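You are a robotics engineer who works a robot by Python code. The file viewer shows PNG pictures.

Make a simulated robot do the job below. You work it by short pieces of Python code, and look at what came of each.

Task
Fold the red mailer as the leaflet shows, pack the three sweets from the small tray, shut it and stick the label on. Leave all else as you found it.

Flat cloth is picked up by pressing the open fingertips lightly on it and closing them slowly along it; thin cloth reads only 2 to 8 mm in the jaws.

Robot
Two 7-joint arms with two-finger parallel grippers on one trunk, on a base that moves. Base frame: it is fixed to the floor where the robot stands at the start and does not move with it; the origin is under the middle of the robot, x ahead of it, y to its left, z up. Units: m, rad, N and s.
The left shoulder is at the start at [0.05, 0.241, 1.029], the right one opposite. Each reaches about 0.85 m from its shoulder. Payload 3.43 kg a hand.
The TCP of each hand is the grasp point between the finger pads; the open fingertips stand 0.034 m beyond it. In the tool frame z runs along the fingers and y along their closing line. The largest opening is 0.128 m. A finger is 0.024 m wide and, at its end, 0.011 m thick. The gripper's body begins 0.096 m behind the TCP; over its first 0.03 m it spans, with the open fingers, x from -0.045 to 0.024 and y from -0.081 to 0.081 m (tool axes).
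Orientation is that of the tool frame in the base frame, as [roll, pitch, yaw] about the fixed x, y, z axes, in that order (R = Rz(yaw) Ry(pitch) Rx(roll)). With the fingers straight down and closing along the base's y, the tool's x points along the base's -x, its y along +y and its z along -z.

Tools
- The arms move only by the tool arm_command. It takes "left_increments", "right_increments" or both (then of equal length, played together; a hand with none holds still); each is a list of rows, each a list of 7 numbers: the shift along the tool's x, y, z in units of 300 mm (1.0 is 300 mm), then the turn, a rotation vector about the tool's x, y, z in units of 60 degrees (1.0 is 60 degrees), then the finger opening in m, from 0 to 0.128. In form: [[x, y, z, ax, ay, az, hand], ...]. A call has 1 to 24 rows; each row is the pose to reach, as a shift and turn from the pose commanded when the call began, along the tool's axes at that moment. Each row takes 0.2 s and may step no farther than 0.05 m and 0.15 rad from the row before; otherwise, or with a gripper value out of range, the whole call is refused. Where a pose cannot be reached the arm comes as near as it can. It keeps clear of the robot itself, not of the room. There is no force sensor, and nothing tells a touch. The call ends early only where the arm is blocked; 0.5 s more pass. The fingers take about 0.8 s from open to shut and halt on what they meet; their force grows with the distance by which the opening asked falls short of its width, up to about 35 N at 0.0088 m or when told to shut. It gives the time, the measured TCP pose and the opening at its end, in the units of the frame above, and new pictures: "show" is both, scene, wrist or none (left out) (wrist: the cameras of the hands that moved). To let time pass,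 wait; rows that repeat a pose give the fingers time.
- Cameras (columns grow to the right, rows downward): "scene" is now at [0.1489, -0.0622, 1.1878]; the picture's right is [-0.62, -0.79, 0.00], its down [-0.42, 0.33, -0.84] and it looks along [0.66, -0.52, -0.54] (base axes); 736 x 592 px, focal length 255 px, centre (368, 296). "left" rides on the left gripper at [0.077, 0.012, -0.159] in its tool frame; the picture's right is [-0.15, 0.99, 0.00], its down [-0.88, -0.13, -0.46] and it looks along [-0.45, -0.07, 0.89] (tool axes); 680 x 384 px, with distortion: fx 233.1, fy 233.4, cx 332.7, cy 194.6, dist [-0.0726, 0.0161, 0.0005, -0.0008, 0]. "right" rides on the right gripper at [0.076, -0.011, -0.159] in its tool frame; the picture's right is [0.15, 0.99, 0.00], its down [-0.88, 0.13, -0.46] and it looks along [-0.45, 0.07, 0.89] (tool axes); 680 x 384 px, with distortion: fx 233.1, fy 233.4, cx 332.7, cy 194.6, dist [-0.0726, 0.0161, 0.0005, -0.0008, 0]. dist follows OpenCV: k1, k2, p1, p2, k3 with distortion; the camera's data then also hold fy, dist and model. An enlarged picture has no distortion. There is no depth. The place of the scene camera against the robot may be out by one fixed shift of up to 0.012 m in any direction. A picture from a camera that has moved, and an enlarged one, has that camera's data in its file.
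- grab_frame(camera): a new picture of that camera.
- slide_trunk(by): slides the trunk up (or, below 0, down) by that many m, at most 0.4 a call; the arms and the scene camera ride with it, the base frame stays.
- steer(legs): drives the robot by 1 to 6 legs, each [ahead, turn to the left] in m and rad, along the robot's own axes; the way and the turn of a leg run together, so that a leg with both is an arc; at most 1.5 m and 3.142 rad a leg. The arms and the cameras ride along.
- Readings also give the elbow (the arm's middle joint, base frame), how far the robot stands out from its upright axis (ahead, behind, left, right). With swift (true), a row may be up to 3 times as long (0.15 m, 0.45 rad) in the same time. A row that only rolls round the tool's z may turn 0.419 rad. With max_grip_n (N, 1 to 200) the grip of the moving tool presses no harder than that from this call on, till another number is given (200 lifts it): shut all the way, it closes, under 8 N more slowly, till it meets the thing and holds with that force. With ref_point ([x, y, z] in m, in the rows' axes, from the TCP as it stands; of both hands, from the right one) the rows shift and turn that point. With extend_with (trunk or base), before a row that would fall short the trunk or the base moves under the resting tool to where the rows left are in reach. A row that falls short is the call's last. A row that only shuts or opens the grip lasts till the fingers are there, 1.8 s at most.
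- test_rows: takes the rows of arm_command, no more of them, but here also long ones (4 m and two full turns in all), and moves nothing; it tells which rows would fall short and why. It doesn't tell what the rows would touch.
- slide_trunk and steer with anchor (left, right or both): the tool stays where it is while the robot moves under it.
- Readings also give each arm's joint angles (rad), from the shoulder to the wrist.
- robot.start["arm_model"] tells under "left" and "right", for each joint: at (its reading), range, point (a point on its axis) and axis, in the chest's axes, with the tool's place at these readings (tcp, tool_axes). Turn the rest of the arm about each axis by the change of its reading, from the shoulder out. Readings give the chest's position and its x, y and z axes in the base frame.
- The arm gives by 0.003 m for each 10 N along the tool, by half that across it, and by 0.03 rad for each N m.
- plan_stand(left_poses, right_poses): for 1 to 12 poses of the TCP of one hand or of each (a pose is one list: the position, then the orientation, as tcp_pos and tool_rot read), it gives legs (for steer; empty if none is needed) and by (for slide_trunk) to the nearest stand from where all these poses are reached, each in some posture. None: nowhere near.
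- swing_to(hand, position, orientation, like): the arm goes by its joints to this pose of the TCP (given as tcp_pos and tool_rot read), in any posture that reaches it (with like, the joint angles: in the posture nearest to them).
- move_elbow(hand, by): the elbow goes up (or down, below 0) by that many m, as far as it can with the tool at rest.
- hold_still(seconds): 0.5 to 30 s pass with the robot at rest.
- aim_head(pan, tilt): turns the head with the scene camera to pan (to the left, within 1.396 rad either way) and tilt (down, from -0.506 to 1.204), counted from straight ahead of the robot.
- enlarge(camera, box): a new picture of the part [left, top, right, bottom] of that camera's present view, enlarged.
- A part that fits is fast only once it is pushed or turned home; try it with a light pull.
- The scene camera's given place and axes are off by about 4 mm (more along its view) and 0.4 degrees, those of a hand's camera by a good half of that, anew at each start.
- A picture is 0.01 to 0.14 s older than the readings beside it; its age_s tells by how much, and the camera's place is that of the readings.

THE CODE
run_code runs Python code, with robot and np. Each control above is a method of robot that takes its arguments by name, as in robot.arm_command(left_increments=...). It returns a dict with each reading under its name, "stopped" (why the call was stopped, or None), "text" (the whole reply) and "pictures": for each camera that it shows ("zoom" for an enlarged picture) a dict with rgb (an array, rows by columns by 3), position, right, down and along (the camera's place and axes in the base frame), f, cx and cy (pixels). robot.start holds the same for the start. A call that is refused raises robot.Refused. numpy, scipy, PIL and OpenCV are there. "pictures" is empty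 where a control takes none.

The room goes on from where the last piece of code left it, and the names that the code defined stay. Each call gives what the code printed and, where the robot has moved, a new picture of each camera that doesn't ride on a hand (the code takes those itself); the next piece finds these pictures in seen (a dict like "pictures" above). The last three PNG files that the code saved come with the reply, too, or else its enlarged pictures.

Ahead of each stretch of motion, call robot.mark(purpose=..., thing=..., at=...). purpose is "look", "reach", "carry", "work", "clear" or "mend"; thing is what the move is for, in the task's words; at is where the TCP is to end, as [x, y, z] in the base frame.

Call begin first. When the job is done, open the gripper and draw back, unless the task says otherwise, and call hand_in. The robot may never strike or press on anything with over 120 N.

Request:
begin()

```text
The code runs in /workdir/runs/start0.
t: 0.0
left_tcp_pos: [0.4398, -0.0287, 0.9974]
left_tool_rot: [3.14, 0.002, -3.14]
left_gripper_width: 0.1281
left_joint angles: [1.974, 0.065, -1.454, 1.262, -1.22, 1.819, -1.874]
left_elbow: [0.3366, 0.2423, 1.1541]
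right_tcp_pos: [0.2786, -0.3414, 1.0149]
right_tool_rot: [3.141, 0.0, 3.142]
right_gripper_width: 0.128
right_joint angles: [0.202, 2.084, 0.358, 2.119, 2.309, -1.737, 0.654]
right_elbow: [0.0393, -0.508, 1.189]
trunk travel left (down, up): [-0.2, 0.201]
robot x, y, heading: [0.0005, 0.0004, 0.006]
stands out: [0.485, 0.28, 0.303, 0.582]
chest position: [-0.0002, 0.0006, 1.0289]
chest axes: [[1.0, 0.0, 0.0], [0.0, 1.0, 0.0], [0.0, 0.0, 1.0]]
head pan, tilt: [-0.668, 0.569]
at 0 s; pictures: scene
```

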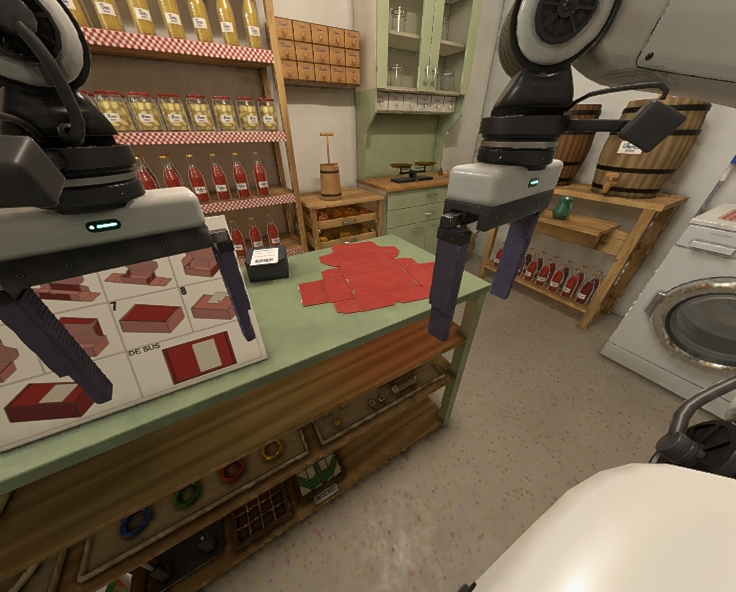

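```python
from PIL import Image
import json
print({k:(v if k not in('pictures','text') else '...') for k,v in robot.start.items()})
def save(p,name):
    Image.fromarray(np.asarray(p['rgb']).astype('uint8')).save(name)
l=robot.grab_frame(camera='left'); r=robot.grab_frame(camera='right')
print(l['text']);print(l['pictures'].keys())
save(l['pictures']['left'],'l.png');save(r['pictures']['right'],'r.png')
z=robot.enlarge(camera='scene',box=[230,200,490,380]); save(z['pictures']['zoom'],'z.png')
print({k:v for k,v in z['pictures']['zoom'].items() if k!='rgb'})
```

```text
{'stopped': None, 'text': '...', 't': 0.0, 'left_tcp_pos': [0.4398, -0.0287, 0.9974], 'left_tool_rot': [3.14, 0.002, -3.14], 'left_gripper_width': 0.1281, 'left_joint angles': [1.974, 0.065, -1.454, 1.262, -1.22, 1.819, -1.874], 'left_elbow': [0.3366, 0.2423, 1.1541], 'right_tcp_pos': [0.2786, -0.3414, 1.0149], 'right_tool_rot': [3.141, 0.0, 3.142], 'right_gripper_width': 0.128, 'right_joint angles': [0.202, 2.084, 0.358, 2.119, 2.309, -1.737, 0.654], 'right_elbow': [0.0393, -0.508, 1.189], 'trunk travel left (down, up)': [-0.2, 0.201], 'robot x, y, heading': [0.0005, 0.0004, 0.006], 'stands out': [0.485, 0.28, 0.303, 0.582], 'chest position': [-0.0002, 0.0006, 1.0289], 'chest axes': [[1.0, 0.0, 0.0], [0.0, 1.0, 0.0], [0.0, 0.0, 1.0]], 'head pan, tilt': [-0.668, 0.569], 'pictures': '...', 'arm_model': {'left': {'at': [1.97432, 0.06405, -1.45386, 1.26135, -1.22068, 1.81828, -1.87501], 'range': [[-1.15192, 2.96706], [-0.40143, 2.56563], [-2.56563, 2.56563], [0.03491, 2.51327], [-2.86234, 2.86234], [-2.00713, 2.00713], [-3.00197, 3.00197]], 'point': [[0.05, 0.1767, 0.0], [0.05, 0.2411, 0.0], [0.1354, 0.2471, 0.0364], [0.3348, 0.2412, 0.1241], [0.3802, 0.1597, 0.1543], [0.4397, -0.0289, 0.2044], [0.4397, -0.0289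, 0.1494]], 'axis': [[0.0, -1.0, 0.0], [-0.3926, 0.0, 0.9197], [-0.9178, -0.064, -0.3918], [0.3968, -0.1165, -0.9105], [-0.2915, 0.9246, -0.2453], [0.9537, 0.3008, 0.0004], [-0.0005, 0.0003, 1.0]], 'slides': [False, False, False, False, False, False, False], 'tcp': [0.4398, -0.029, -0.0316], 'tool_axes': [[-1.0, -0.0013, -0.0005], [-0.0013, 1.0, -0.0003], [0.0005, -0.0003, -1.0]]}, 'right': {'at': [0.20159, 2.08357, 0.35727, 2.11813, 2.30855, -1.73678, 0.6538], 'range': [[-1.15192, 2.96706], [-0.40143, 2.56563], [-2.56563, 2.56563], [0.03491, 2.51327], [-2.86234, 2.86234], [-2.00713, 2.00713], [-3.00197, 3.00197]], 'point': [[0.05, -0.1768, 0.0], [0.05, -0.2412, 0.0], [0.0409, -0.3222, 0.0447], [0.0367, -0.5079, 0.1587], [0.1191, -0.4634, 0.1878], [0.2788, -0.341, 0.2215], [0.2788, -0.341, 0.1665]], 'axis': [[0.0, -1.0, 0.0], [-0.9797, 0.0, -0.2002], [-0.0982, -0.8714, 0.4806], [-0.506, 0.4596, 0.7299], [0.7829, 0.5999, 0.165], [0.6083, -0.7937, -0.0001], [-0.0002, 0.0, -1.0]], 'slides': [False, False, False, False, False, False, False], 'tcp': [0.2788, -0.341, -0.0145], 'tool_axes': [[-1.0, -0.0001, 0.0002], [-0.0001, 1.0, 0.0], [-0.0002, 0.0, -1.0]]}}}
taken
dict_keys(['left'])
{'position': array([ 0.1489, -0.0622,  1.1878]), 'right': array([-0.6193, -0.7852,  0.    ]), 'down': array([-0.423 ,  0.3337, -0.8425]), 'along': array([ 0.6615, -0.5217, -0.5388]), 'f': 721.7, 'cx': 390.6, 'cy': 313.0, 'age_s': 0.053}
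at 0 s; pictures: l.png, r.png, z.png
```

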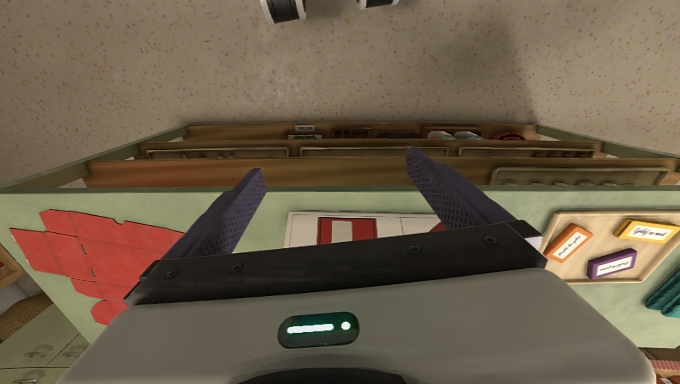

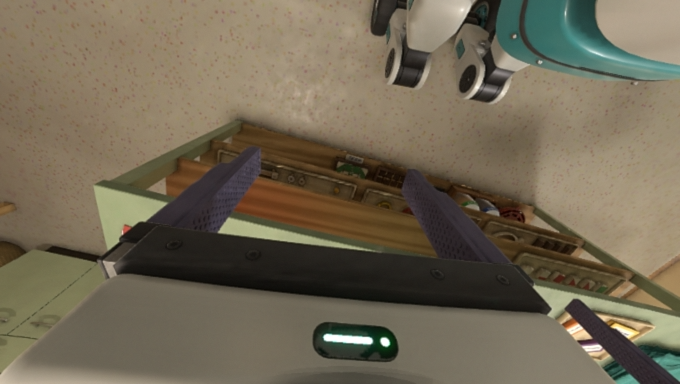

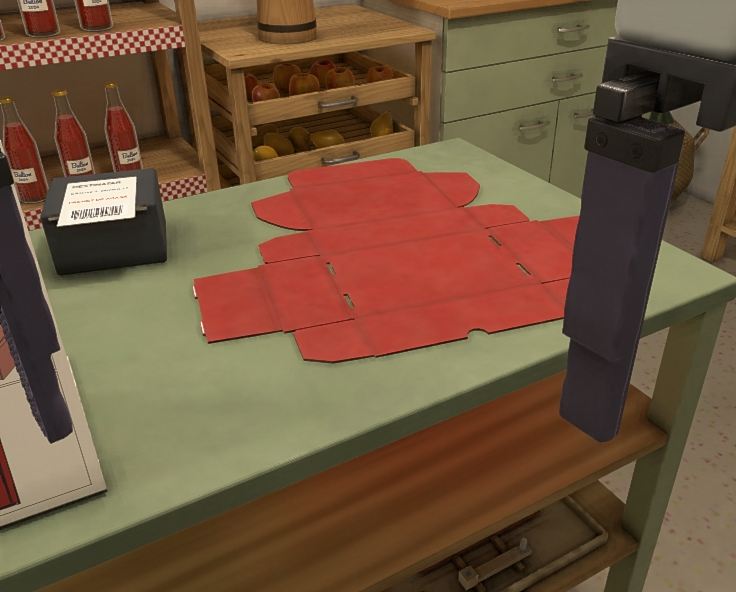

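```python
z=robot.enlarge(camera='scene',box=[0,210,290,450]); save(z['pictures']['zoom'],'z.png')
z=robot.enlarge(camera='left',box=[500,180,680,330]); save(z['pictures']['zoom'],'z2.png')
z=robot.enlarge(camera='left',box=[0,170,200,340]); save(z['pictures']['zoom'],'z3.png')
```

```text
at 0 s; pictures: z.png, z2.png, z3.png
```

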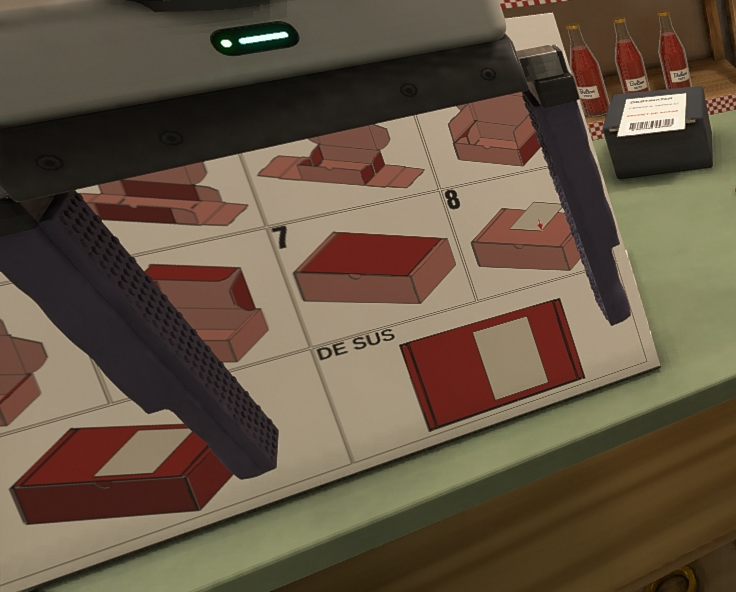

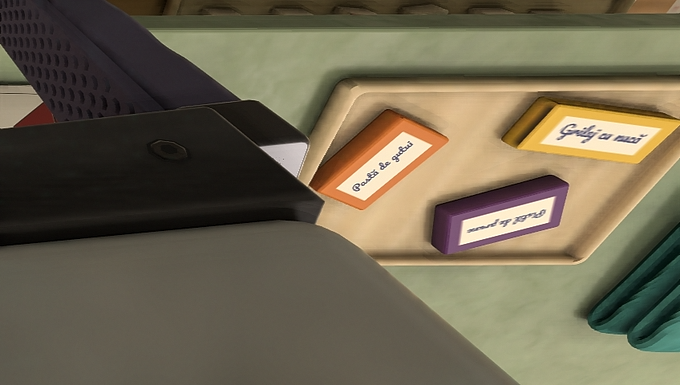

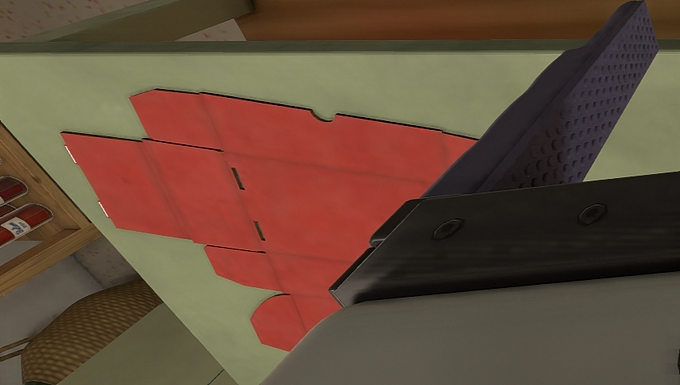

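```python
import cv2
from scipy.spatial.transform import Rotation as Rot
np.set_printoptions(precision=4,suppress=True,linewidth=160)
def ray(p,u,v):
    if 'dist' in p and p['dist'] is not None:
        K=np.array([[p['f'],0,p['cx']],[0,p.get('fy',p['f']),p['cy']],[0,0,1]])
        a=cv2.undistortPointsIter(np.array([[[u,v]]],float),K,np.array(p['dist'],float),None,None,(3,50,1e-9))[0,0]
    else: a=((u-p['cx'])/p['f'],(v-p['cy'])/p['f'])
    d=a[0]*np.array(p['right'])+a[1]*np.array(p['down'])+np.array(p['along'])
    return np.array(p['position']),d/np.linalg.norm(d)
def onz(p,u,v,z):
    o,d=ray(p,u,v); return o+d*(z-o[2])/d[2]
def tri(*obs):
    A=np.zeros((3,3));b=np.zeros(3);rs=[ray(*o) for o in obs]
    for o,d in rs:
        M=np.eye(3)-np.outer(d,d);A+=M;b+=M@o
    X=np.linalg.solve(A,b)
    return X,[round(float(np.linalg.norm(np.cross(X-o,d))),4) for o,d in rs]
def proj(p,X):
    X=np.atleast_2d(X)-np.array(p['position'])
    c=np.stack([X@np.array(p['right']),X@np.array(p['down']),X@np.array(p['along'])],1)
    x=c[:,0]/c[:,2];y=c[:,1]/c[:,2]
    if 'dist' in p and p['dist'] is not None:
        k1,k2,p1,p2,k3=p['dist'];r2=x*x+y*y;k=1+k1*r2+k2*r2**2+k3*r2**3
        x,y=x*k+2*p1*x*y+p2*(r2+2*x*x),y*k+p1*(r2+2*y*y)+2*p2*x*y
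    return np.stack([x*p['f']+p['cx'],y*p.get('fy',p['f'])+p['cy']],1)
def zoom(cam,box,name=None):
    p=robot.enlarge(camera=cam,box=list(box))['pictures']['zoom']
    if name: save(p,name)
    return p
S0=zoom('scene',[230,200,490,380]); L0=zoom('left',[0,170,200,340]); L1=zoom('left',[500,180,680,330])
for a,b in [((478,330),(322,120)),((495,241),(260,231)),((523,269),(238,179)),((376,357),(443,130))]:
    print(tri((S0,*a),(L0,*b)))
print({k:v for k,v in l['pictures']['left'].items() if k!='rgb'})
save(S0,'z.png')
```

```text
(array([ 0.5509, -0.4846,  0.7924]), [0.006, 0.006])
(array([ 0.6678, -0.625 ,  0.7963]), [0.0073, 0.0073])
(array([ 0.601 , -0.6009,  0.7966]), [0.0071, 0.0071])
(array([ 0.576 , -0.3793,  0.7939]), [0.0055, 0.0055])
{'position': array([ 0.3615, -0.0181,  1.1567]), 'right': array([0.1453, 0.9894, 0.0008]), 'down': array([ 0.8805, -0.1296,  0.4559]), 'along': array([ 0.4512, -0.0656, -0.89  ]), 'f': 233.1, 'cx': 332.7, 'cy': 194.6, 'fy': 233.4, 'dist': array([-0.0726,  0.0161,  0.0005, -0.0008,  0.    ]), 'model': 'radial', 'age_s': 0.026}
at 0 s; pictures: z.png
```

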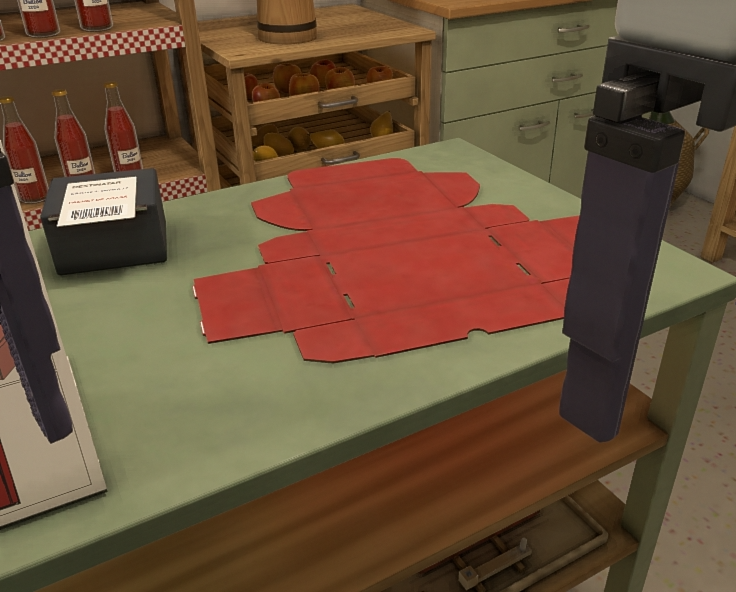

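```python
def ortho(p,z,x0,x1,y0,y1,res=0.001,name=None,grid=0.05):
    xs=np.arange(x1,x0,-res);ys=np.arange(y1,y0,-res)
    X,Y=np.meshgrid(xs,ys,indexing='ij')
    P=np.stack([X.ravel(),Y.ravel(),np.full(X.size,z)],1)
    uv=proj(p,P)
    uv[((P-np.array(p['position']))@np.array(p['along']))<0.01]=-10
    uv=uv.reshape(X.shape+(2,)).astype(np.float32)
    im=cv2.remap(np.asarray(p['rgb']).astype('uint8'),uv[...,0],uv[...,1],cv2.INTER_CUBIC)
    if grid:
        for x in np.arange(np.ceil(x0/grid)*grid,x1,grid):
            r=int(round((x1-x)/res)); cv2.line(im,(0,r),(12,r),(255,255,0),1); cv2.putText(im,'%.2f'%x,(14,r+4),0,0.38,(255,255,0),1)
            for y in np.arange(np.ceil(y0/grid)*grid,y1,grid):
                c=int(round((y1-y)/res)); cv2.circle(im,(c,r),1,(255,255,0),-1)
        for y in np.arange(np.ceil(y0/grid)*grid,y1,grid):
            c=int(round((y1-y)/res)); cv2.line(im,(c,0),(c,10),(255,255,0),1); cv2.putText(im,'%.2f'%y,(c-18,22),0,0.38,(255,255,0),1)
    if name: Image.fromarray(im).save(name)
    return im
ortho(S0,0.795,0.42,1.05,-0.9,-0.1,0.001,'o1.png')
ortho(l['pictures']['left'],0.795,0.42,1.05,-0.9,0.9,0.0015,'o2.png',grid=0.1);
```

```text
at 0 s; pictures: o1.png, o2.png
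```

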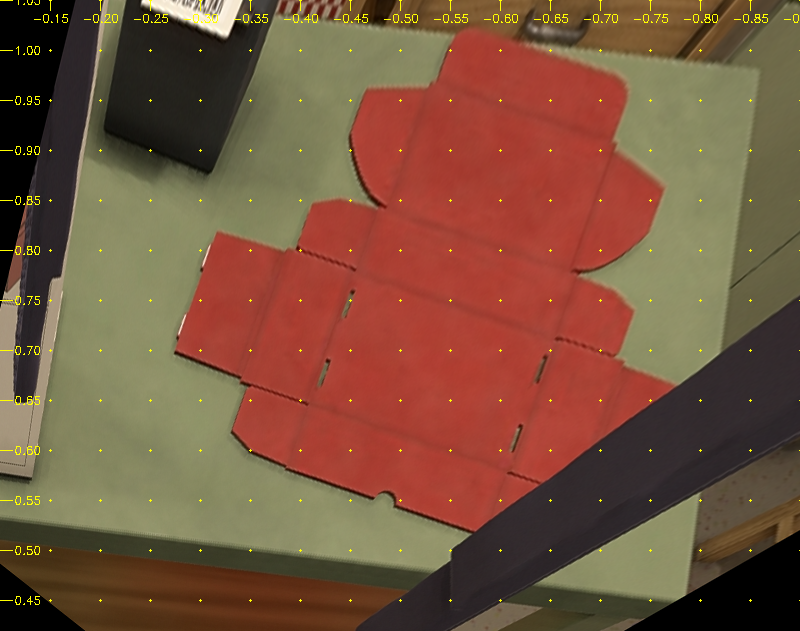

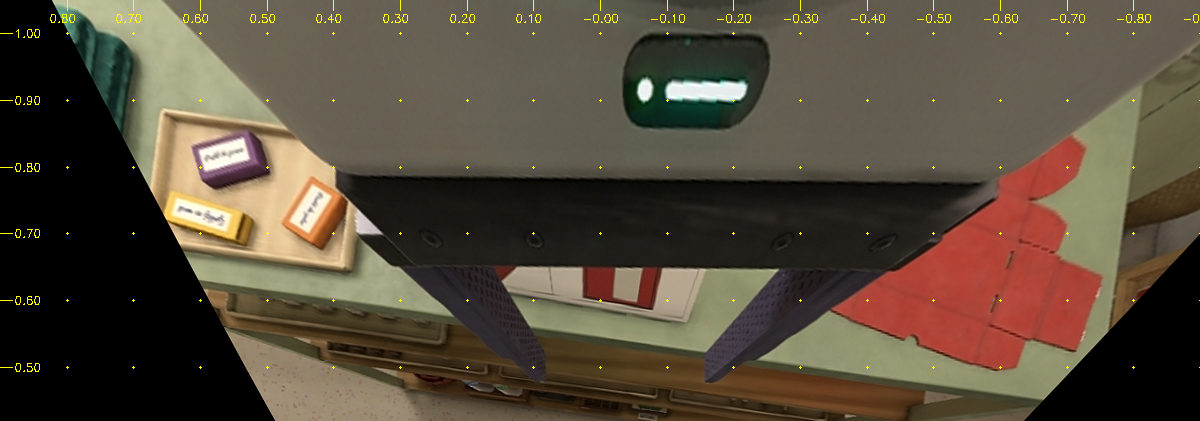

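```python
from scipy.spatial.transform import Slerp
last={'r':robot.start}
def meas(h,r=None):
    r=r or last['r']
    return np.array(r[h+'_tcp_pos'],float),Rot.from_euler('xyz',r[h+'_tool_rot']).as_matrix()
cmd={}
def sync(r=None,hands=('left','right')):
    if r is not None: last['r']=r
    for h in hands:
        p,R=meas(h); g=cmd[h][2] if h in cmd else 0.128
        cmd[h]=(p,R,g)
sync()
def torows(h,poses):
    p0,R0,_=cmd[h]
    return [[*(R0.T@(p-p0)/0.3).tolist(),*(Rot.from_matrix(R0.T@R).as_rotvec()/(np.pi/3)).tolist(),float(np.clip(g,0,0.128))] for p,R,g in poses]
def ang(Ra,Rb): return Rot.from_matrix(Ra.T@Rb).magnitude()
def lerp(a,b,t):
    rv=Rot.from_matrix(a[1].T@b[1]).as_rotvec()
    return (a[0]+(b[0]-a[0])*t,a[1]@Rot.from_rotvec(rv*t).as_matrix(),a[2]+(b[2]-a[2])*t)
def nseg(a,b,v=0.04,w=0.13): return max(1,int(np.ceil(max(np.linalg.norm(b[0]-a[0])/v,ang(a[1],b[1])/w)-1e-6)))
def seg(a,b,v=0.04,w=0.13,n=None):
    n=n or nseg(a,b,v,w)
    return [lerp(a,b,(i+1)/n) for i in range(n)]
def path(h,wps,v=0.04,w=0.13,start=None):
    a=start or cmd[h];out=[]
    for b in wps:
        vv=b[3] if len(b)>3 else v
        b=(np.array(b[0],float),b[1],b[2]); out+=seg(a,b,vv,w);a=b
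    return out
def brief(r):
    s='t=%.1f stopped=%s'%(r['t'],r['stopped'])
    for h in('left','right'):
        p,R=meas(h,r); s+='\n %s p=%s err=%s aerr=%.3f g=%.4f q=%s'%(h,p,(p-cmd[h][0]).round(4),ang(R,cmd[h][1]),r[h+'_gripper_width'],r[h+'_joint angles'])
    print(s)
def play(left=None,right=None,show=None,quiet=False,**kw):
    P={h:list(x) for h,x in(('left',left),('right',right)) if x}
    n=max(len(x) for x in P.values())
    for x in P.values(): x+=[x[-1]]*(n-len(x))
    k=int(np.ceil(n/24)); cuts=np.linspace(0,n,k+1).round().astype(int)
    for a,b in zip(cuts[:-1],cuts[1:]):
        args={h+'_increments':torows(h,x[a:b]) for h,x in P.items()}
        if show and b==n: args['show']=show
        r=robot.arm_command(**args,**kw); last['r']=r
        for h,x in P.items(): cmd[h]=x[b-1]
        if r['stopped']:
            print('STOPPED',r['text']); sync(r,tuple(P)); break
    if not quiet: brief(r)
    return r
DOWN=np.diag([-1.,1,-1])
robot.mark(purpose='look',thing='leaflet',at=[0.30,0.33,1.02])
r=play(left=path('left',[([0.30,0.33,1.02],DOWN,0.128)],v=0.045))
print(r['text'])
r=robot.aim_head(pan=0.08,tilt=0.45); last['r']=r
S1=r['pictures']['scene']
```

```text
t=2.3 stopped=None
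 left p=[0.3    0.3295 1.0167] err=[ 0.     -0.0005 -0.0033] aerr=0.009 g=0.1281 q=[2.449, 1.265, -1.744, 2.063, -0.984, 2.012, -2.231]
 right p=[ 0.2786 -0.3415  1.0147] err=[ 0.     -0.0001 -0.0002] aerr=0.000 g=0.1280 q=[0.202, 2.08, 0.354, 2.122, 2.304, -1.733, 0.656]
t: 2.3
left_tcp_pos: [0.3, 0.3295, 1.0167]
left_tool_rot: [-3.134, -0.004, 3.141]
left_gripper_width: 0.1281
left_joint angles: [2.449, 1.265, -1.744, 2.063, -0.984, 2.012, -2.231]
left_elbow: [0.1239, 0.5306, 1.1155]
right_tcp_pos: [0.2786, -0.3415, 1.0147]
right_tool_rot: [3.141, 0.0, 3.142]
right_gripper_width: 0.128
right_joint angles: [0.202, 2.08, 0.354, 2.122, 2.304, -1.733, 0.656]
right_elbow: [0.0389, -0.5069, 1.1878]
left joints allow a turn about the tool's z of: [0.698, -5.236]
trunk travel left (down, up): [-0.2, 0.201]
robot x, y, heading: [0.0005, 0.0004, 0.006]
stands out: [0.349, 0.28, 0.595, 0.583]
chest position: [-0.0, 0.0005, 1.0315]
chest axes: [[1.0, -0.0001, -0.0002], [0.0001, 1.0, 0.0001], [0.0002, -0.0001, 1.0]]
head pan, tilt: [-0.668, 0.569]
at 4 s; pictures: scene
```

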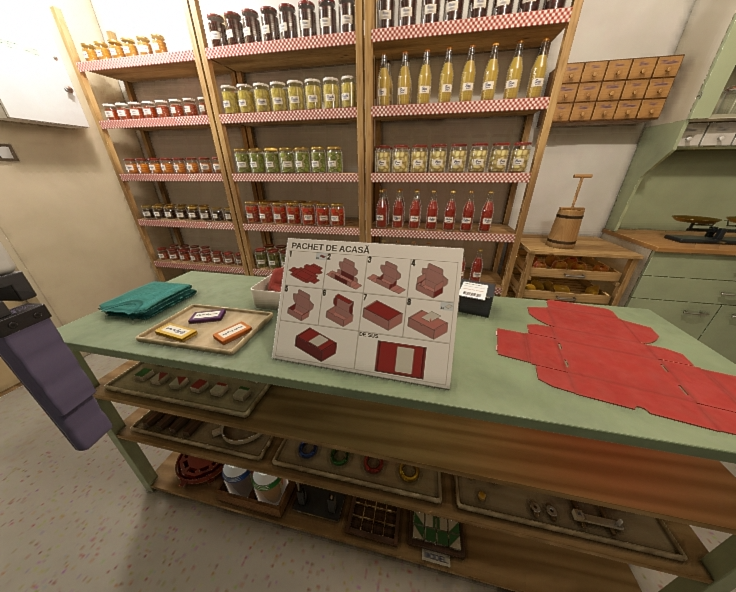

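```python
LF0=zoom('scene',[265,230,475,398],'z1.png')
LF1=zoom('scene',[278,238,378,332],'z2.png')
LF2=zoom('scene',[358,246,468,342],'z3.png')
```

```text
at 4 s; pictures: z1.png, z2.png, z3.png
```

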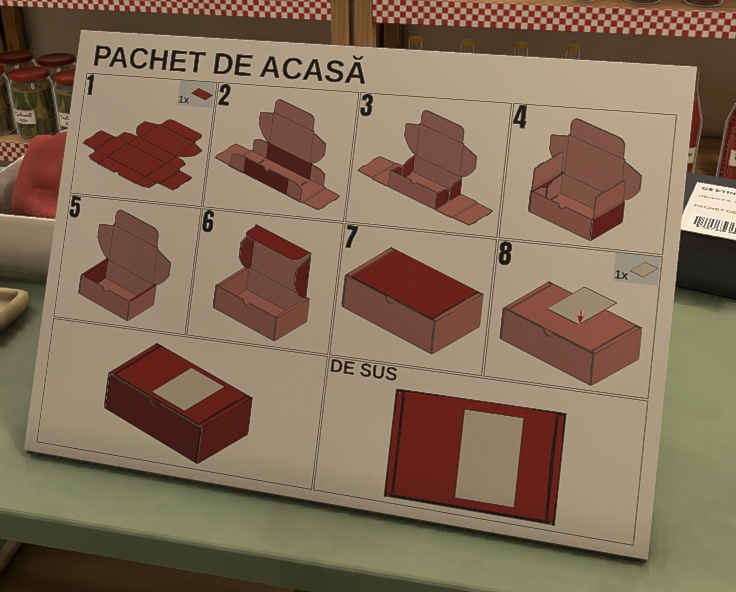

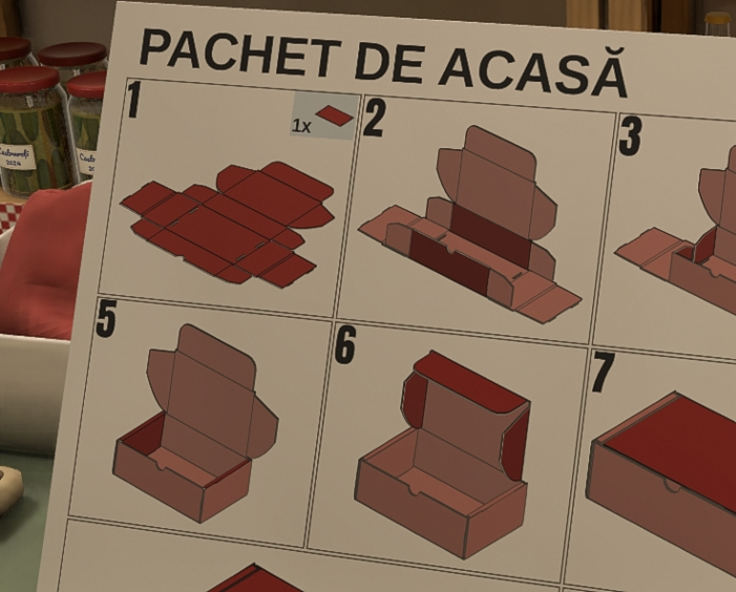

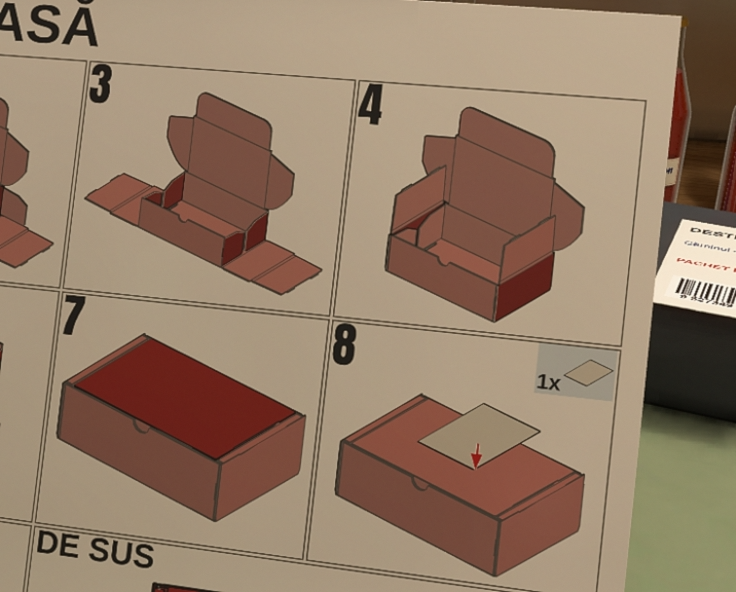

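```python
LF3=zoom('scene',[355,325,455,390],'z1.png')
T0=zoom('scene',[130,265,300,370],'z2.png')
D0=zoom('scene',[450,268,510,325],'z3.png')
M0=zoom('scene',[485,280,736,440])
```

```text
at 4 s; pictures: z1.png, z2.png, z3.png
```

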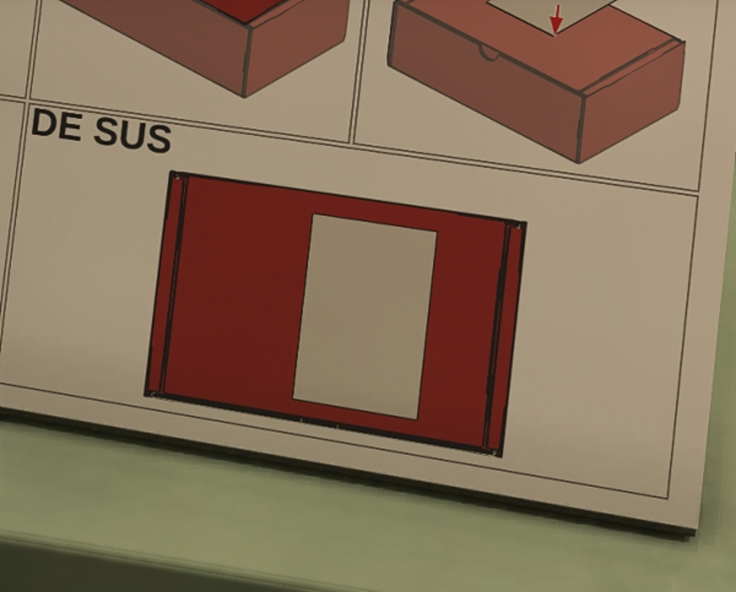

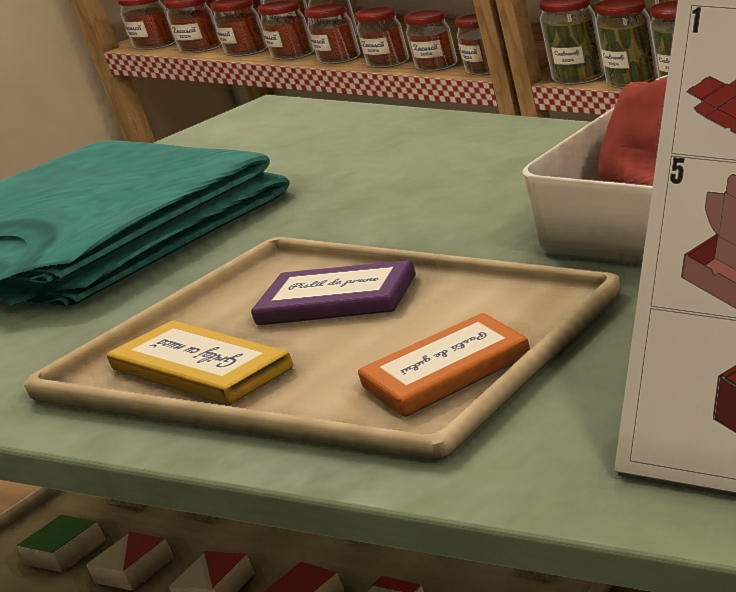

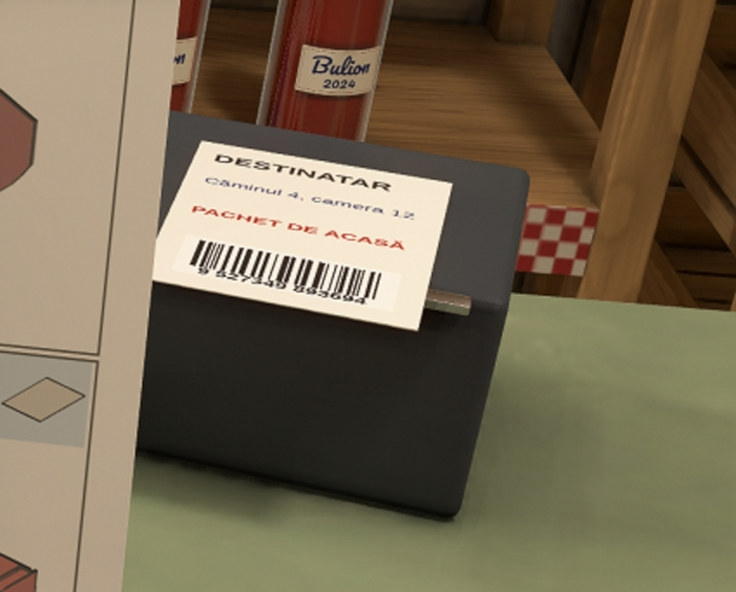

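```python
H=cv2.getPerspectiveTransform(np.float32([(171,171),(526,222),(502,457),(144,396)]),np.float32([(0,0),(1,0),(1,1),(0,1)]))
print(cv2.perspectiveTransform(np.float32([[(314,214),(437,232),(417,419),(293,399),(301,421),(338,428),(186,175),(507,221)]]),H))
l=robot.grab_frame(camera='left')['pictures']['left']; rr=robot.grab_frame(camera='right')['pictures']['right']
save(l,'l.png'); save(M0,'z1.png')
ortho(M0,0.795,0.42,1.1,-0.9,-0.1,0.001,'o1.png');
for u,v in [(60,330),(150,362),(300,386),(500,409),(730,437)]: print(onz(S1,u,v,0.795))
```

```text
[[[0.4197 0.0975]
  [0.7634 0.0975]
  [0.7632 0.9017]
  [0.4192 0.9051]
  [0.4481 0.9926]
  [0.5517 0.9956]
  [0.0446 0.0081]
  [0.949  0.0074]]]
[0.7171 0.9378 0.795 ]
[0.6092 0.5643 0.795 ]
[0.5634 0.1836 0.795 ]
[ 0.5368 -0.2158  0.795 ]
[ 0.5088 -0.5854  0.795 ]
at 4 s; pictures: l.png, z1.png, o1.png
```

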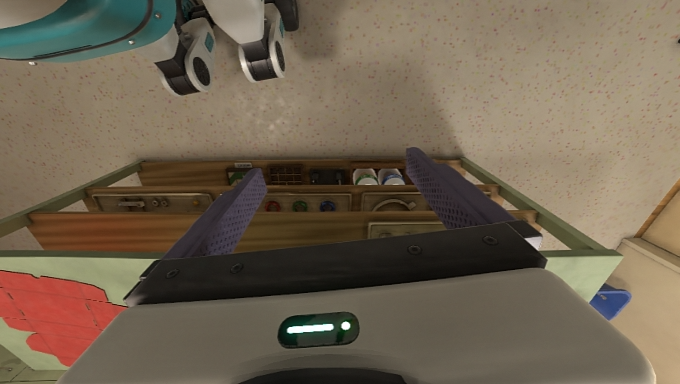

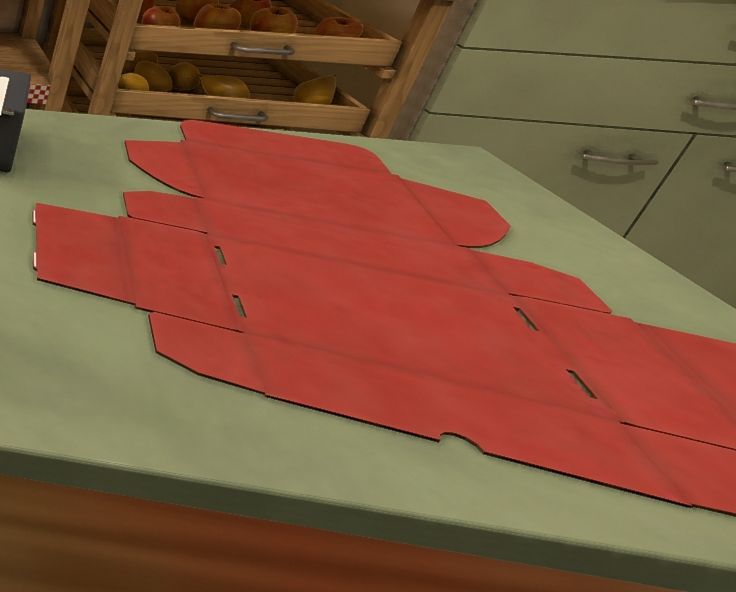

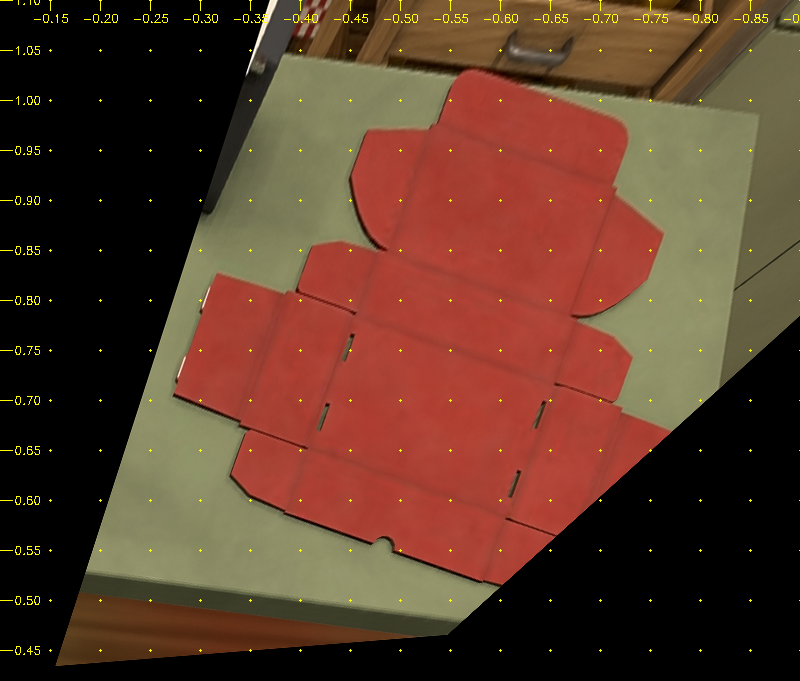

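```python
A=zoom('left',[130,0,330,113],'z1.png'); B=zoom('right',[350,0,550,113],'z2.png')
print(tri((l,190,95),(rr,480,101)),tri((l,265,80),(rr,408,87)))
print(tri((l,141,160),(rr,240,120)),tri((l,462,158),(rr,535,205)))
print(tri((l,620,251),(S1,59,328)))
print(robot.test_rows.__doc__, robot.steer.__doc__)
```

```text
(array([ 0.1991, -0.0002,  0.596 ]), [0.0038, 0.0038]) (array([ 0.1832,  0.0133, -0.0531]), [0.0041, 0.0041])
(array([ 0.4579, -0.7916, -0.03  ]), [0.0034, 0.0034]) (array([ 0.692 ,  0.9697, -0.0051]), [0.0055, 0.0055])
(array([0.7456, 1.0335, 0.7485]), [0.029, 0.029])
None None
at 4 s; pictures: z1.png, z2.png
```

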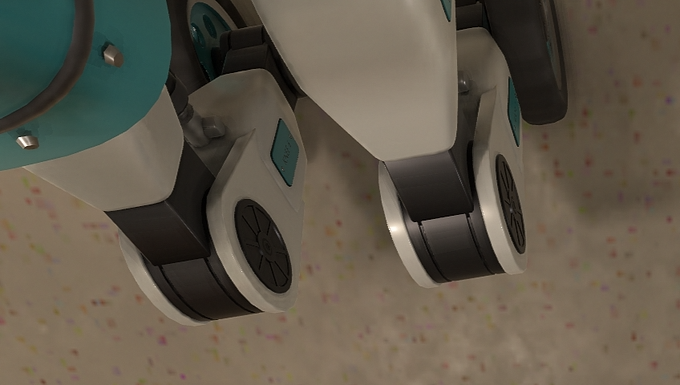

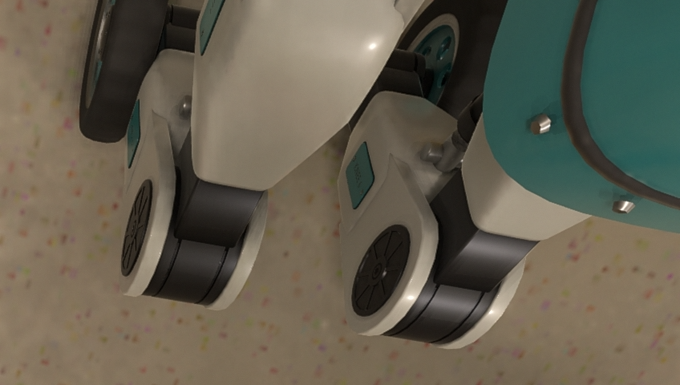

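```python
print(tri((A,205,324),(B,180,307)),tri((A,465,282),(B,440,345)))
print(tri((A,262,245),(B,137,228)),tri((A,512,208),(B,380,272)))
Rm=Rot.from_euler('z',-18,degrees=True).as_matrix()
C=np.array([0.68,-0.53,0.80])
def pose6(p,R): return [*map(float,p),*Rot.from_matrix(R).as_euler('xyz').tolist()]
Lp=[pose6(C+Rm@np.array(d),Rm@DOWN) for d in([0,0.25,0.03],[0.1,0.1,0.1],[-0.13,0.05,0.03],[0.15,0.15,0.03])]
Rp=[pose6(C+Rm@np.array(d),Rm@DOWN) for d in([0,-0.25,0.03],[0.1,-0.1,0.1],[-0.13,-0.05,0.03],[0.15,-0.15,0.03])]
print(robot.plan_stand(left_poses=Lp,right_poses=Rp)['text'])
```

```text
(array([ 0.197 , -0.1346,  0.4087]), [0.0017, 0.0017]) (array([0.1955, 0.1368, 0.4118]), [0.0016, 0.0016])
(array([ 0.118 , -0.1526,  0.204 ]), [0.0032, 0.0032]) (array([0.1223, 0.1589, 0.203 ]), [0.0006, 0.0006])
legs: None
by: None
at 4 s; pictures: scene
```

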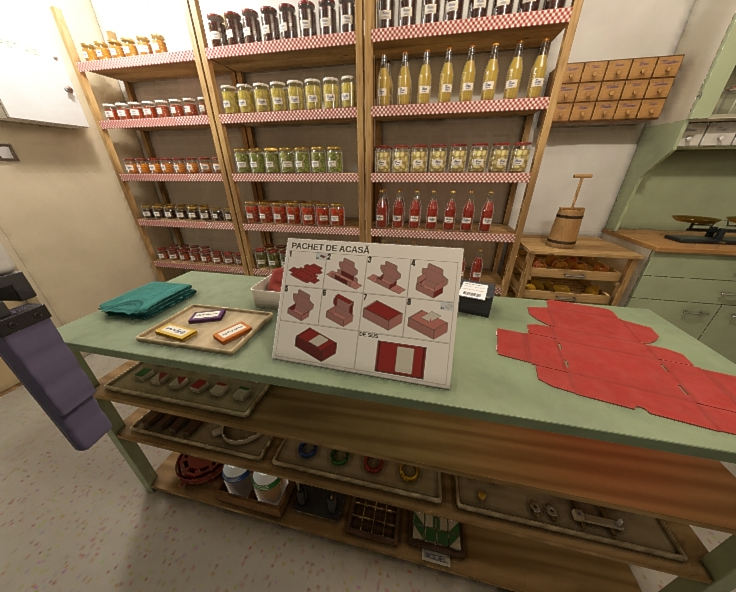

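```python
from scipy.optimize import least_squares
bl=onz(LF0,26,452,0.80);br=onz(LF0,644,558,0.80);print(bl,br)
e=(br-bl)/np.linalg.norm(br-bl)
for b,uv in((bl,(81,30)),(br,(697,67))):
    o,d=ray(LF0,*uv); s=((b-o)@e)/(d@e); print('top?',o+s*d)
def f(x):
    nrm=np.cross([0,0,1],e); up=x[0]*nrm+np.array([0,0,x[1]])
    return (proj(LF0,np.array([bl+up,br+up]))-np.array([(81,30),(697,67)])).ravel()
s=least_squares(f,[0.08,0.2]);print(s.x,s.fun)
AM=robot.start['arm_model']
def fk(h,q,full=False):
    m=AM[h];R=np.eye(3);t=np.zeros(3);pts=[];axs=[]
    for i in range(7):
        a=np.array(m['axis'][i]);a=a/np.linalg.norm(a);p=np.array(m['point'][i])
        pts.append(R@p+t);axs.append(R@a)
        th=q[i]-m['at'][i];K=np.array([[0,-a[2],a[1]],[a[2],0,-a[0]],[-a[1],a[0],0]])
        Ri=np.eye(3)+np.sin(th)*K+(1-np.cos(th))*K@K
        t=t+R@(p-Ri@p);R=R@Ri
    P=R@np.array(m['tcp'])+t;RR=R@np.array(m['tool_axes']).T
    return (P,RR,np.array(pts),np.array(axs)) if full else (P,RR)
for h in('left','right'):
    print(fk(h,last['r'][h+'_joint angles'])[0]+np.array(last['r']['chest position']),last['r'][h+'_tcp_pos'])
    print(fk(h,np.zeros(7),True))
F=zoom('scene',[40,360,140,460],'z1.png')
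F=zoom('left',[215,150,295,230],'z2.png')
```

```text
[0.6389 0.2753 0.8   ] [ 0.5756 -0.1269  0.8   ]
top? [0.7804 0.2531 1.0569]
top? [ 0.697 -0.146  1.062]
[0.1417 0.2573] [-1.207  -0.0786 -4.2422 -0.4852]
[0.3004 0.3298 1.0188] [0.3004, 0.3293, 1.0171]
(array([ 0.0499,  0.2411, -0.846 ]), array([[-1.    , -0.0001, -0.0001],
       [-0.0001,  1.    , -0.0001],
       [ 0.0001, -0.0001, -1.    ]]), array([[ 0.05  ,  0.1767,  0.    ],
       [ 0.05  ,  0.2411,  0.    ],
       [ 0.0499,  0.2411, -0.093 ],
       [ 0.0699,  0.2412, -0.31  ],
       [ 0.0499,  0.2412, -0.406 ],
       [ 0.0498,  0.2411, -0.61  ],
       [ 0.0499,  0.2411, -0.665 ]]), array([[ 0.    , -1.    ,  0.    ],
       [ 1.    ,  0.    , -0.0001],
       [ 0.0001,  0.    ,  1.    ],
       [ 0.0001, -1.    ,  0.    ],
       [-0.    ,  0.    ,  1.    ],
       [ 0.0001, -1.    ,  0.0001],
       [ 0.0001,  0.0001,  1.    ]]))
[ 0.2789 -0.3401  1.0152] [0.2785, -0.3414, 1.0149]
(array([ 0.0501, -0.2411, -0.846 ]), array([[-1.    , -0.0001, -0.    ],
       [-0.0001,  1.    ,  0.0002],
       [ 0.    ,  0.0002, -1.    ]]), array([[ 0.05  , -0.1768,  0.    ],
       [ 0.05  , -0.2412,  0.    ],
       [ 0.05  , -0.2412, -0.093 ],
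       [ 0.07  , -0.2412, -0.31  ],
       [ 0.05  , -0.2412, -0.406 ],
       [ 0.05  , -0.2411, -0.61  ],
       [ 0.05  , -0.2411, -0.665 ]]), array([[ 0.    , -1.    ,  0.    ],
       [-1.    ,  0.    ,  0.    ],
       [-0.    ,  0.0001, -1.    ],
       [ 0.0001, -1.    , -0.    ],
       [-0.0001,  0.    , -1.    ],
       [ 0.0001, -1.    , -0.0001],
       [-0.    ,  0.0002, -1.    ]]))
at 4 s; pictures: z1.png, z2.png
```

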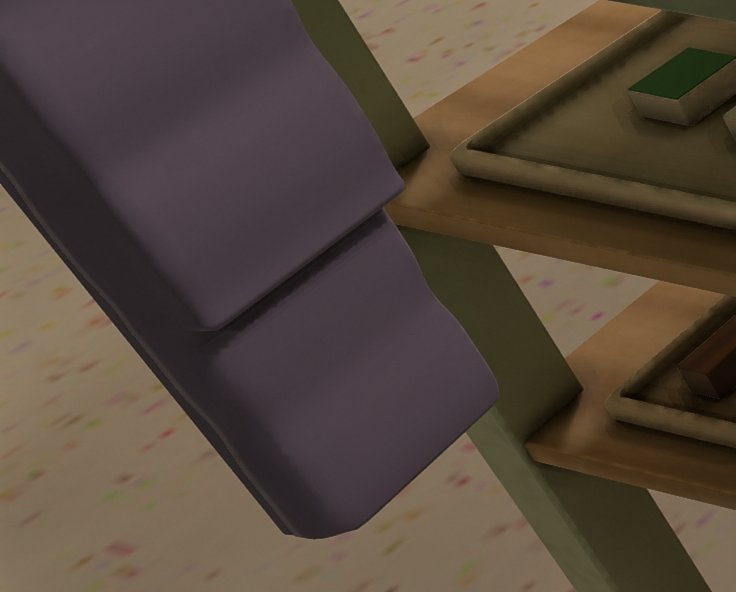

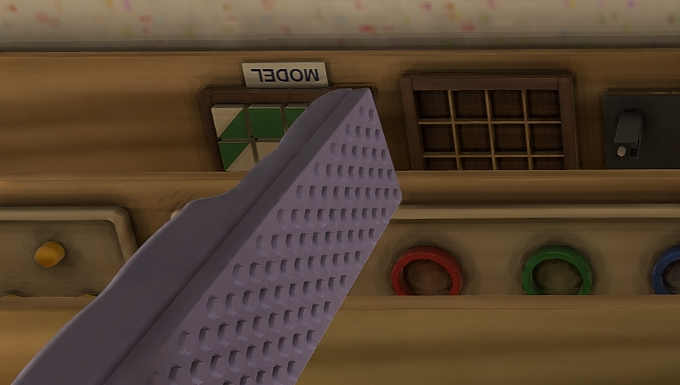

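```python
robot.mark(purpose='reach',thing='red mailer',at=[0.52,-0.28,1.02])
r=robot.steer(legs=[[0,-1.50],[0.36,0],[0.18,1.155]]); print(r['text'])
r=robot.aim_head(pan=0.0,tilt=0.85); sync(r)
S2=r['pictures']['scene']; print({k:v for k,v in S2.items() if k!='rgb'})
```

```text
t: 12.8
left_tcp_pos: [0.52, -0.2929, 1.0176]
left_tool_rot: [-3.138, -0.003, 2.799]
left_gripper_width: 0.1281
left_joint angles: [2.442, 1.262, -1.738, 2.063, -0.988, 2.014, -2.227]
left_elbow: [0.4228, -0.046, 1.1147]
right_tcp_pos: [0.2729, -0.9172, 1.0143]
right_tool_rot: [3.141, 0.001, 2.799]
right_gripper_width: 0.128
right_joint angles: [0.202, 2.08, 0.354, 2.124, 2.306, -1.735, 0.656]
right_elbow: [-0.01, -0.9955, 1.1882]
trunk travel left (down, up): [-0.202, 0.199]
robot x, y, heading: [0.1247, -0.504, -0.347]
stands out: [0.349, 0.28, 0.595, 0.583]
chest position: [0.1258, -0.5027, 1.0307]
chest axes: [[0.9415, -0.3369, 0.0002], [0.3369, 0.9415, 0.0001], [-0.0003, 0.0, 1.0]]
head pan, tilt: [0.08, 0.45]
{'position': array([ 0.2735, -0.5551,  1.1631]), 'right': array([-0.3363, -0.9418,  0.    ]), 'down': array([-0.7076,  0.2527, -0.6599]), 'along': array([ 0.6215, -0.2219, -0.7514]), 'f': 255.0, 'cx': 368.0, 'cy': 296.0, 'age_s': 0.039}
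at 14 s; pictures: scene
```

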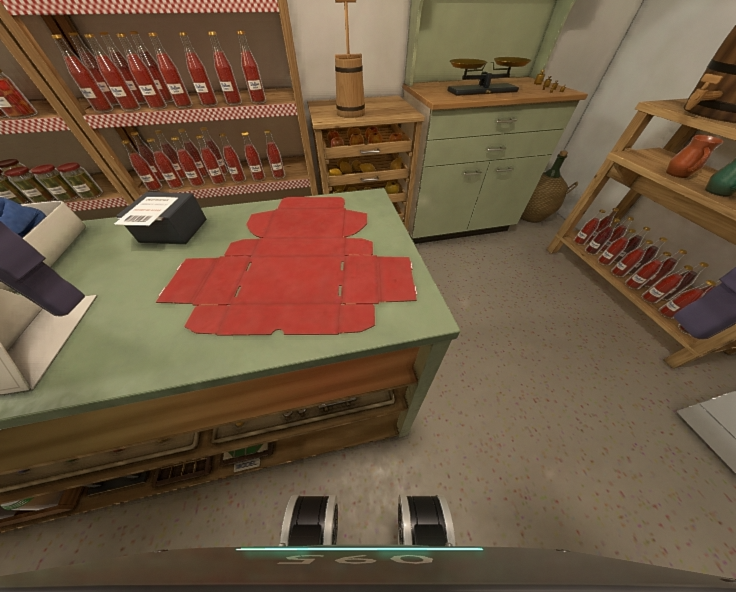

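```python
M1=zoom('scene',[145,165,475,365],'z1.png')
M2=zoom('scene',[150,245,290,345],'z2.png')
L2=zoom('left',[0,100,260,384],'z3.png')
```

```text
at 14 s; pictures: z1.png, z2.png, z3.png
```

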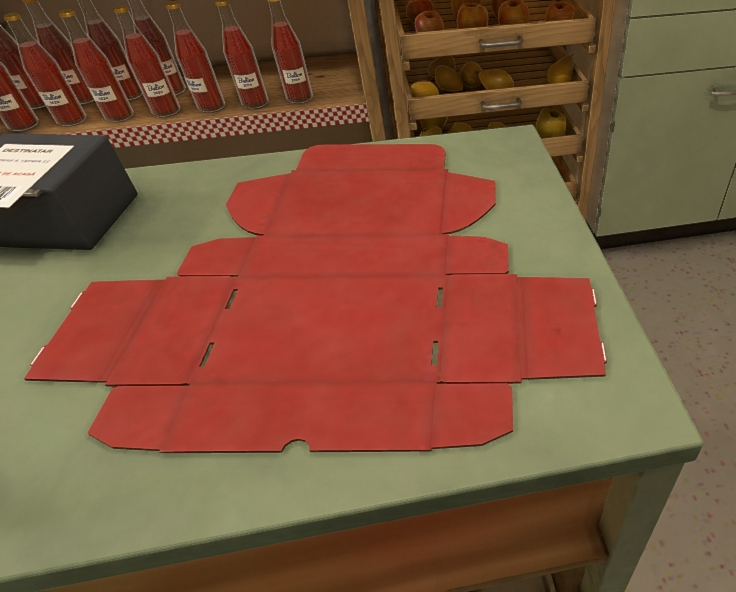

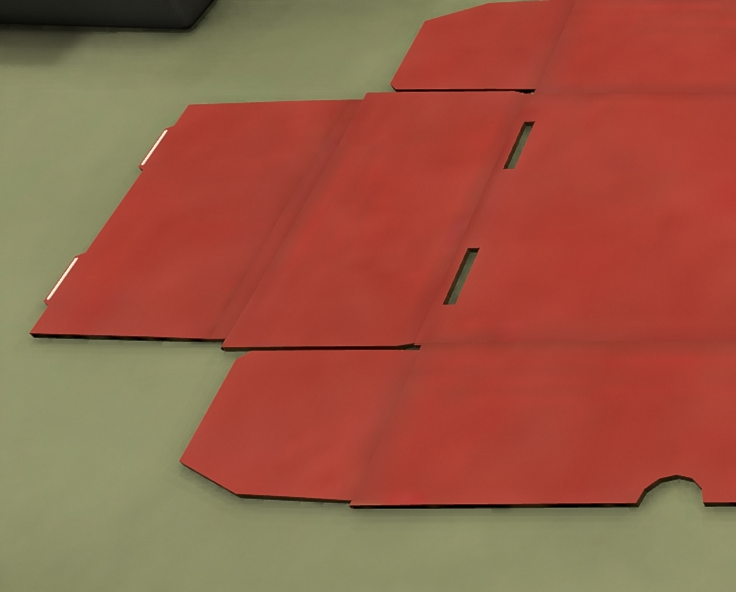

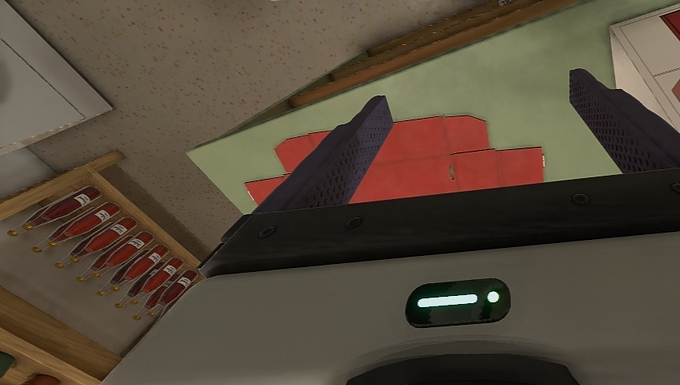

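```python
L3=zoom('left',[150,165,290,244],'z3.png')
def Rz(a): return Rot.from_euler('z',a).as_matrix()
def Rx(a): return Rot.from_euler('x',a).as_matrix()
def Ry(a): return Rot.from_euler('y',a).as_matrix()
d2r=np.pi/180
class Fr:
    def __init__(s,o,yaw): s.o=np.array(o,float); s.yaw=yaw; s.R=Rz(yaw)
    def w(s,p): return s.o+np.asarray(p,float)@s.R.T
    def l(s,P): return (np.asarray(P,float)-s.o)@s.R
    def pose(s,p,R,g): return (s.w(p),s.R@R,g)
    def loc(s,ps): return (s.l(ps[0]),s.R.T@ps[1],ps[2])
def chestframe():
    r=last['r'];c=np.array(r['chest position']);a=np.array(r['chest axes'])
    return Fr([c[0],c[1],0],np.arctan2(a[0,1],a[0,0]))
W=chestframe(); print(W.o,W.yaw)
def orthoF(p,F,z,x0,x1,y0,y1,res=0.001,name=None,grid=0.05):
    q=dict(p); q['position']=F.l(p['position'])
    for k in('right','down','along'): q[k]=F.R.T@np.array(p[k])
    return ortho(q,z,x0,x1,y0,y1,res,name,grid)
orthoF(M1,W,0.797,0.3,0.96,-0.2,0.45,0.0007,'o1.png');
```

```text
[ 0.1262 -0.5027  0.    ] -0.3432862699005201
at 14 s; pictures: z3.png, o1.png
```

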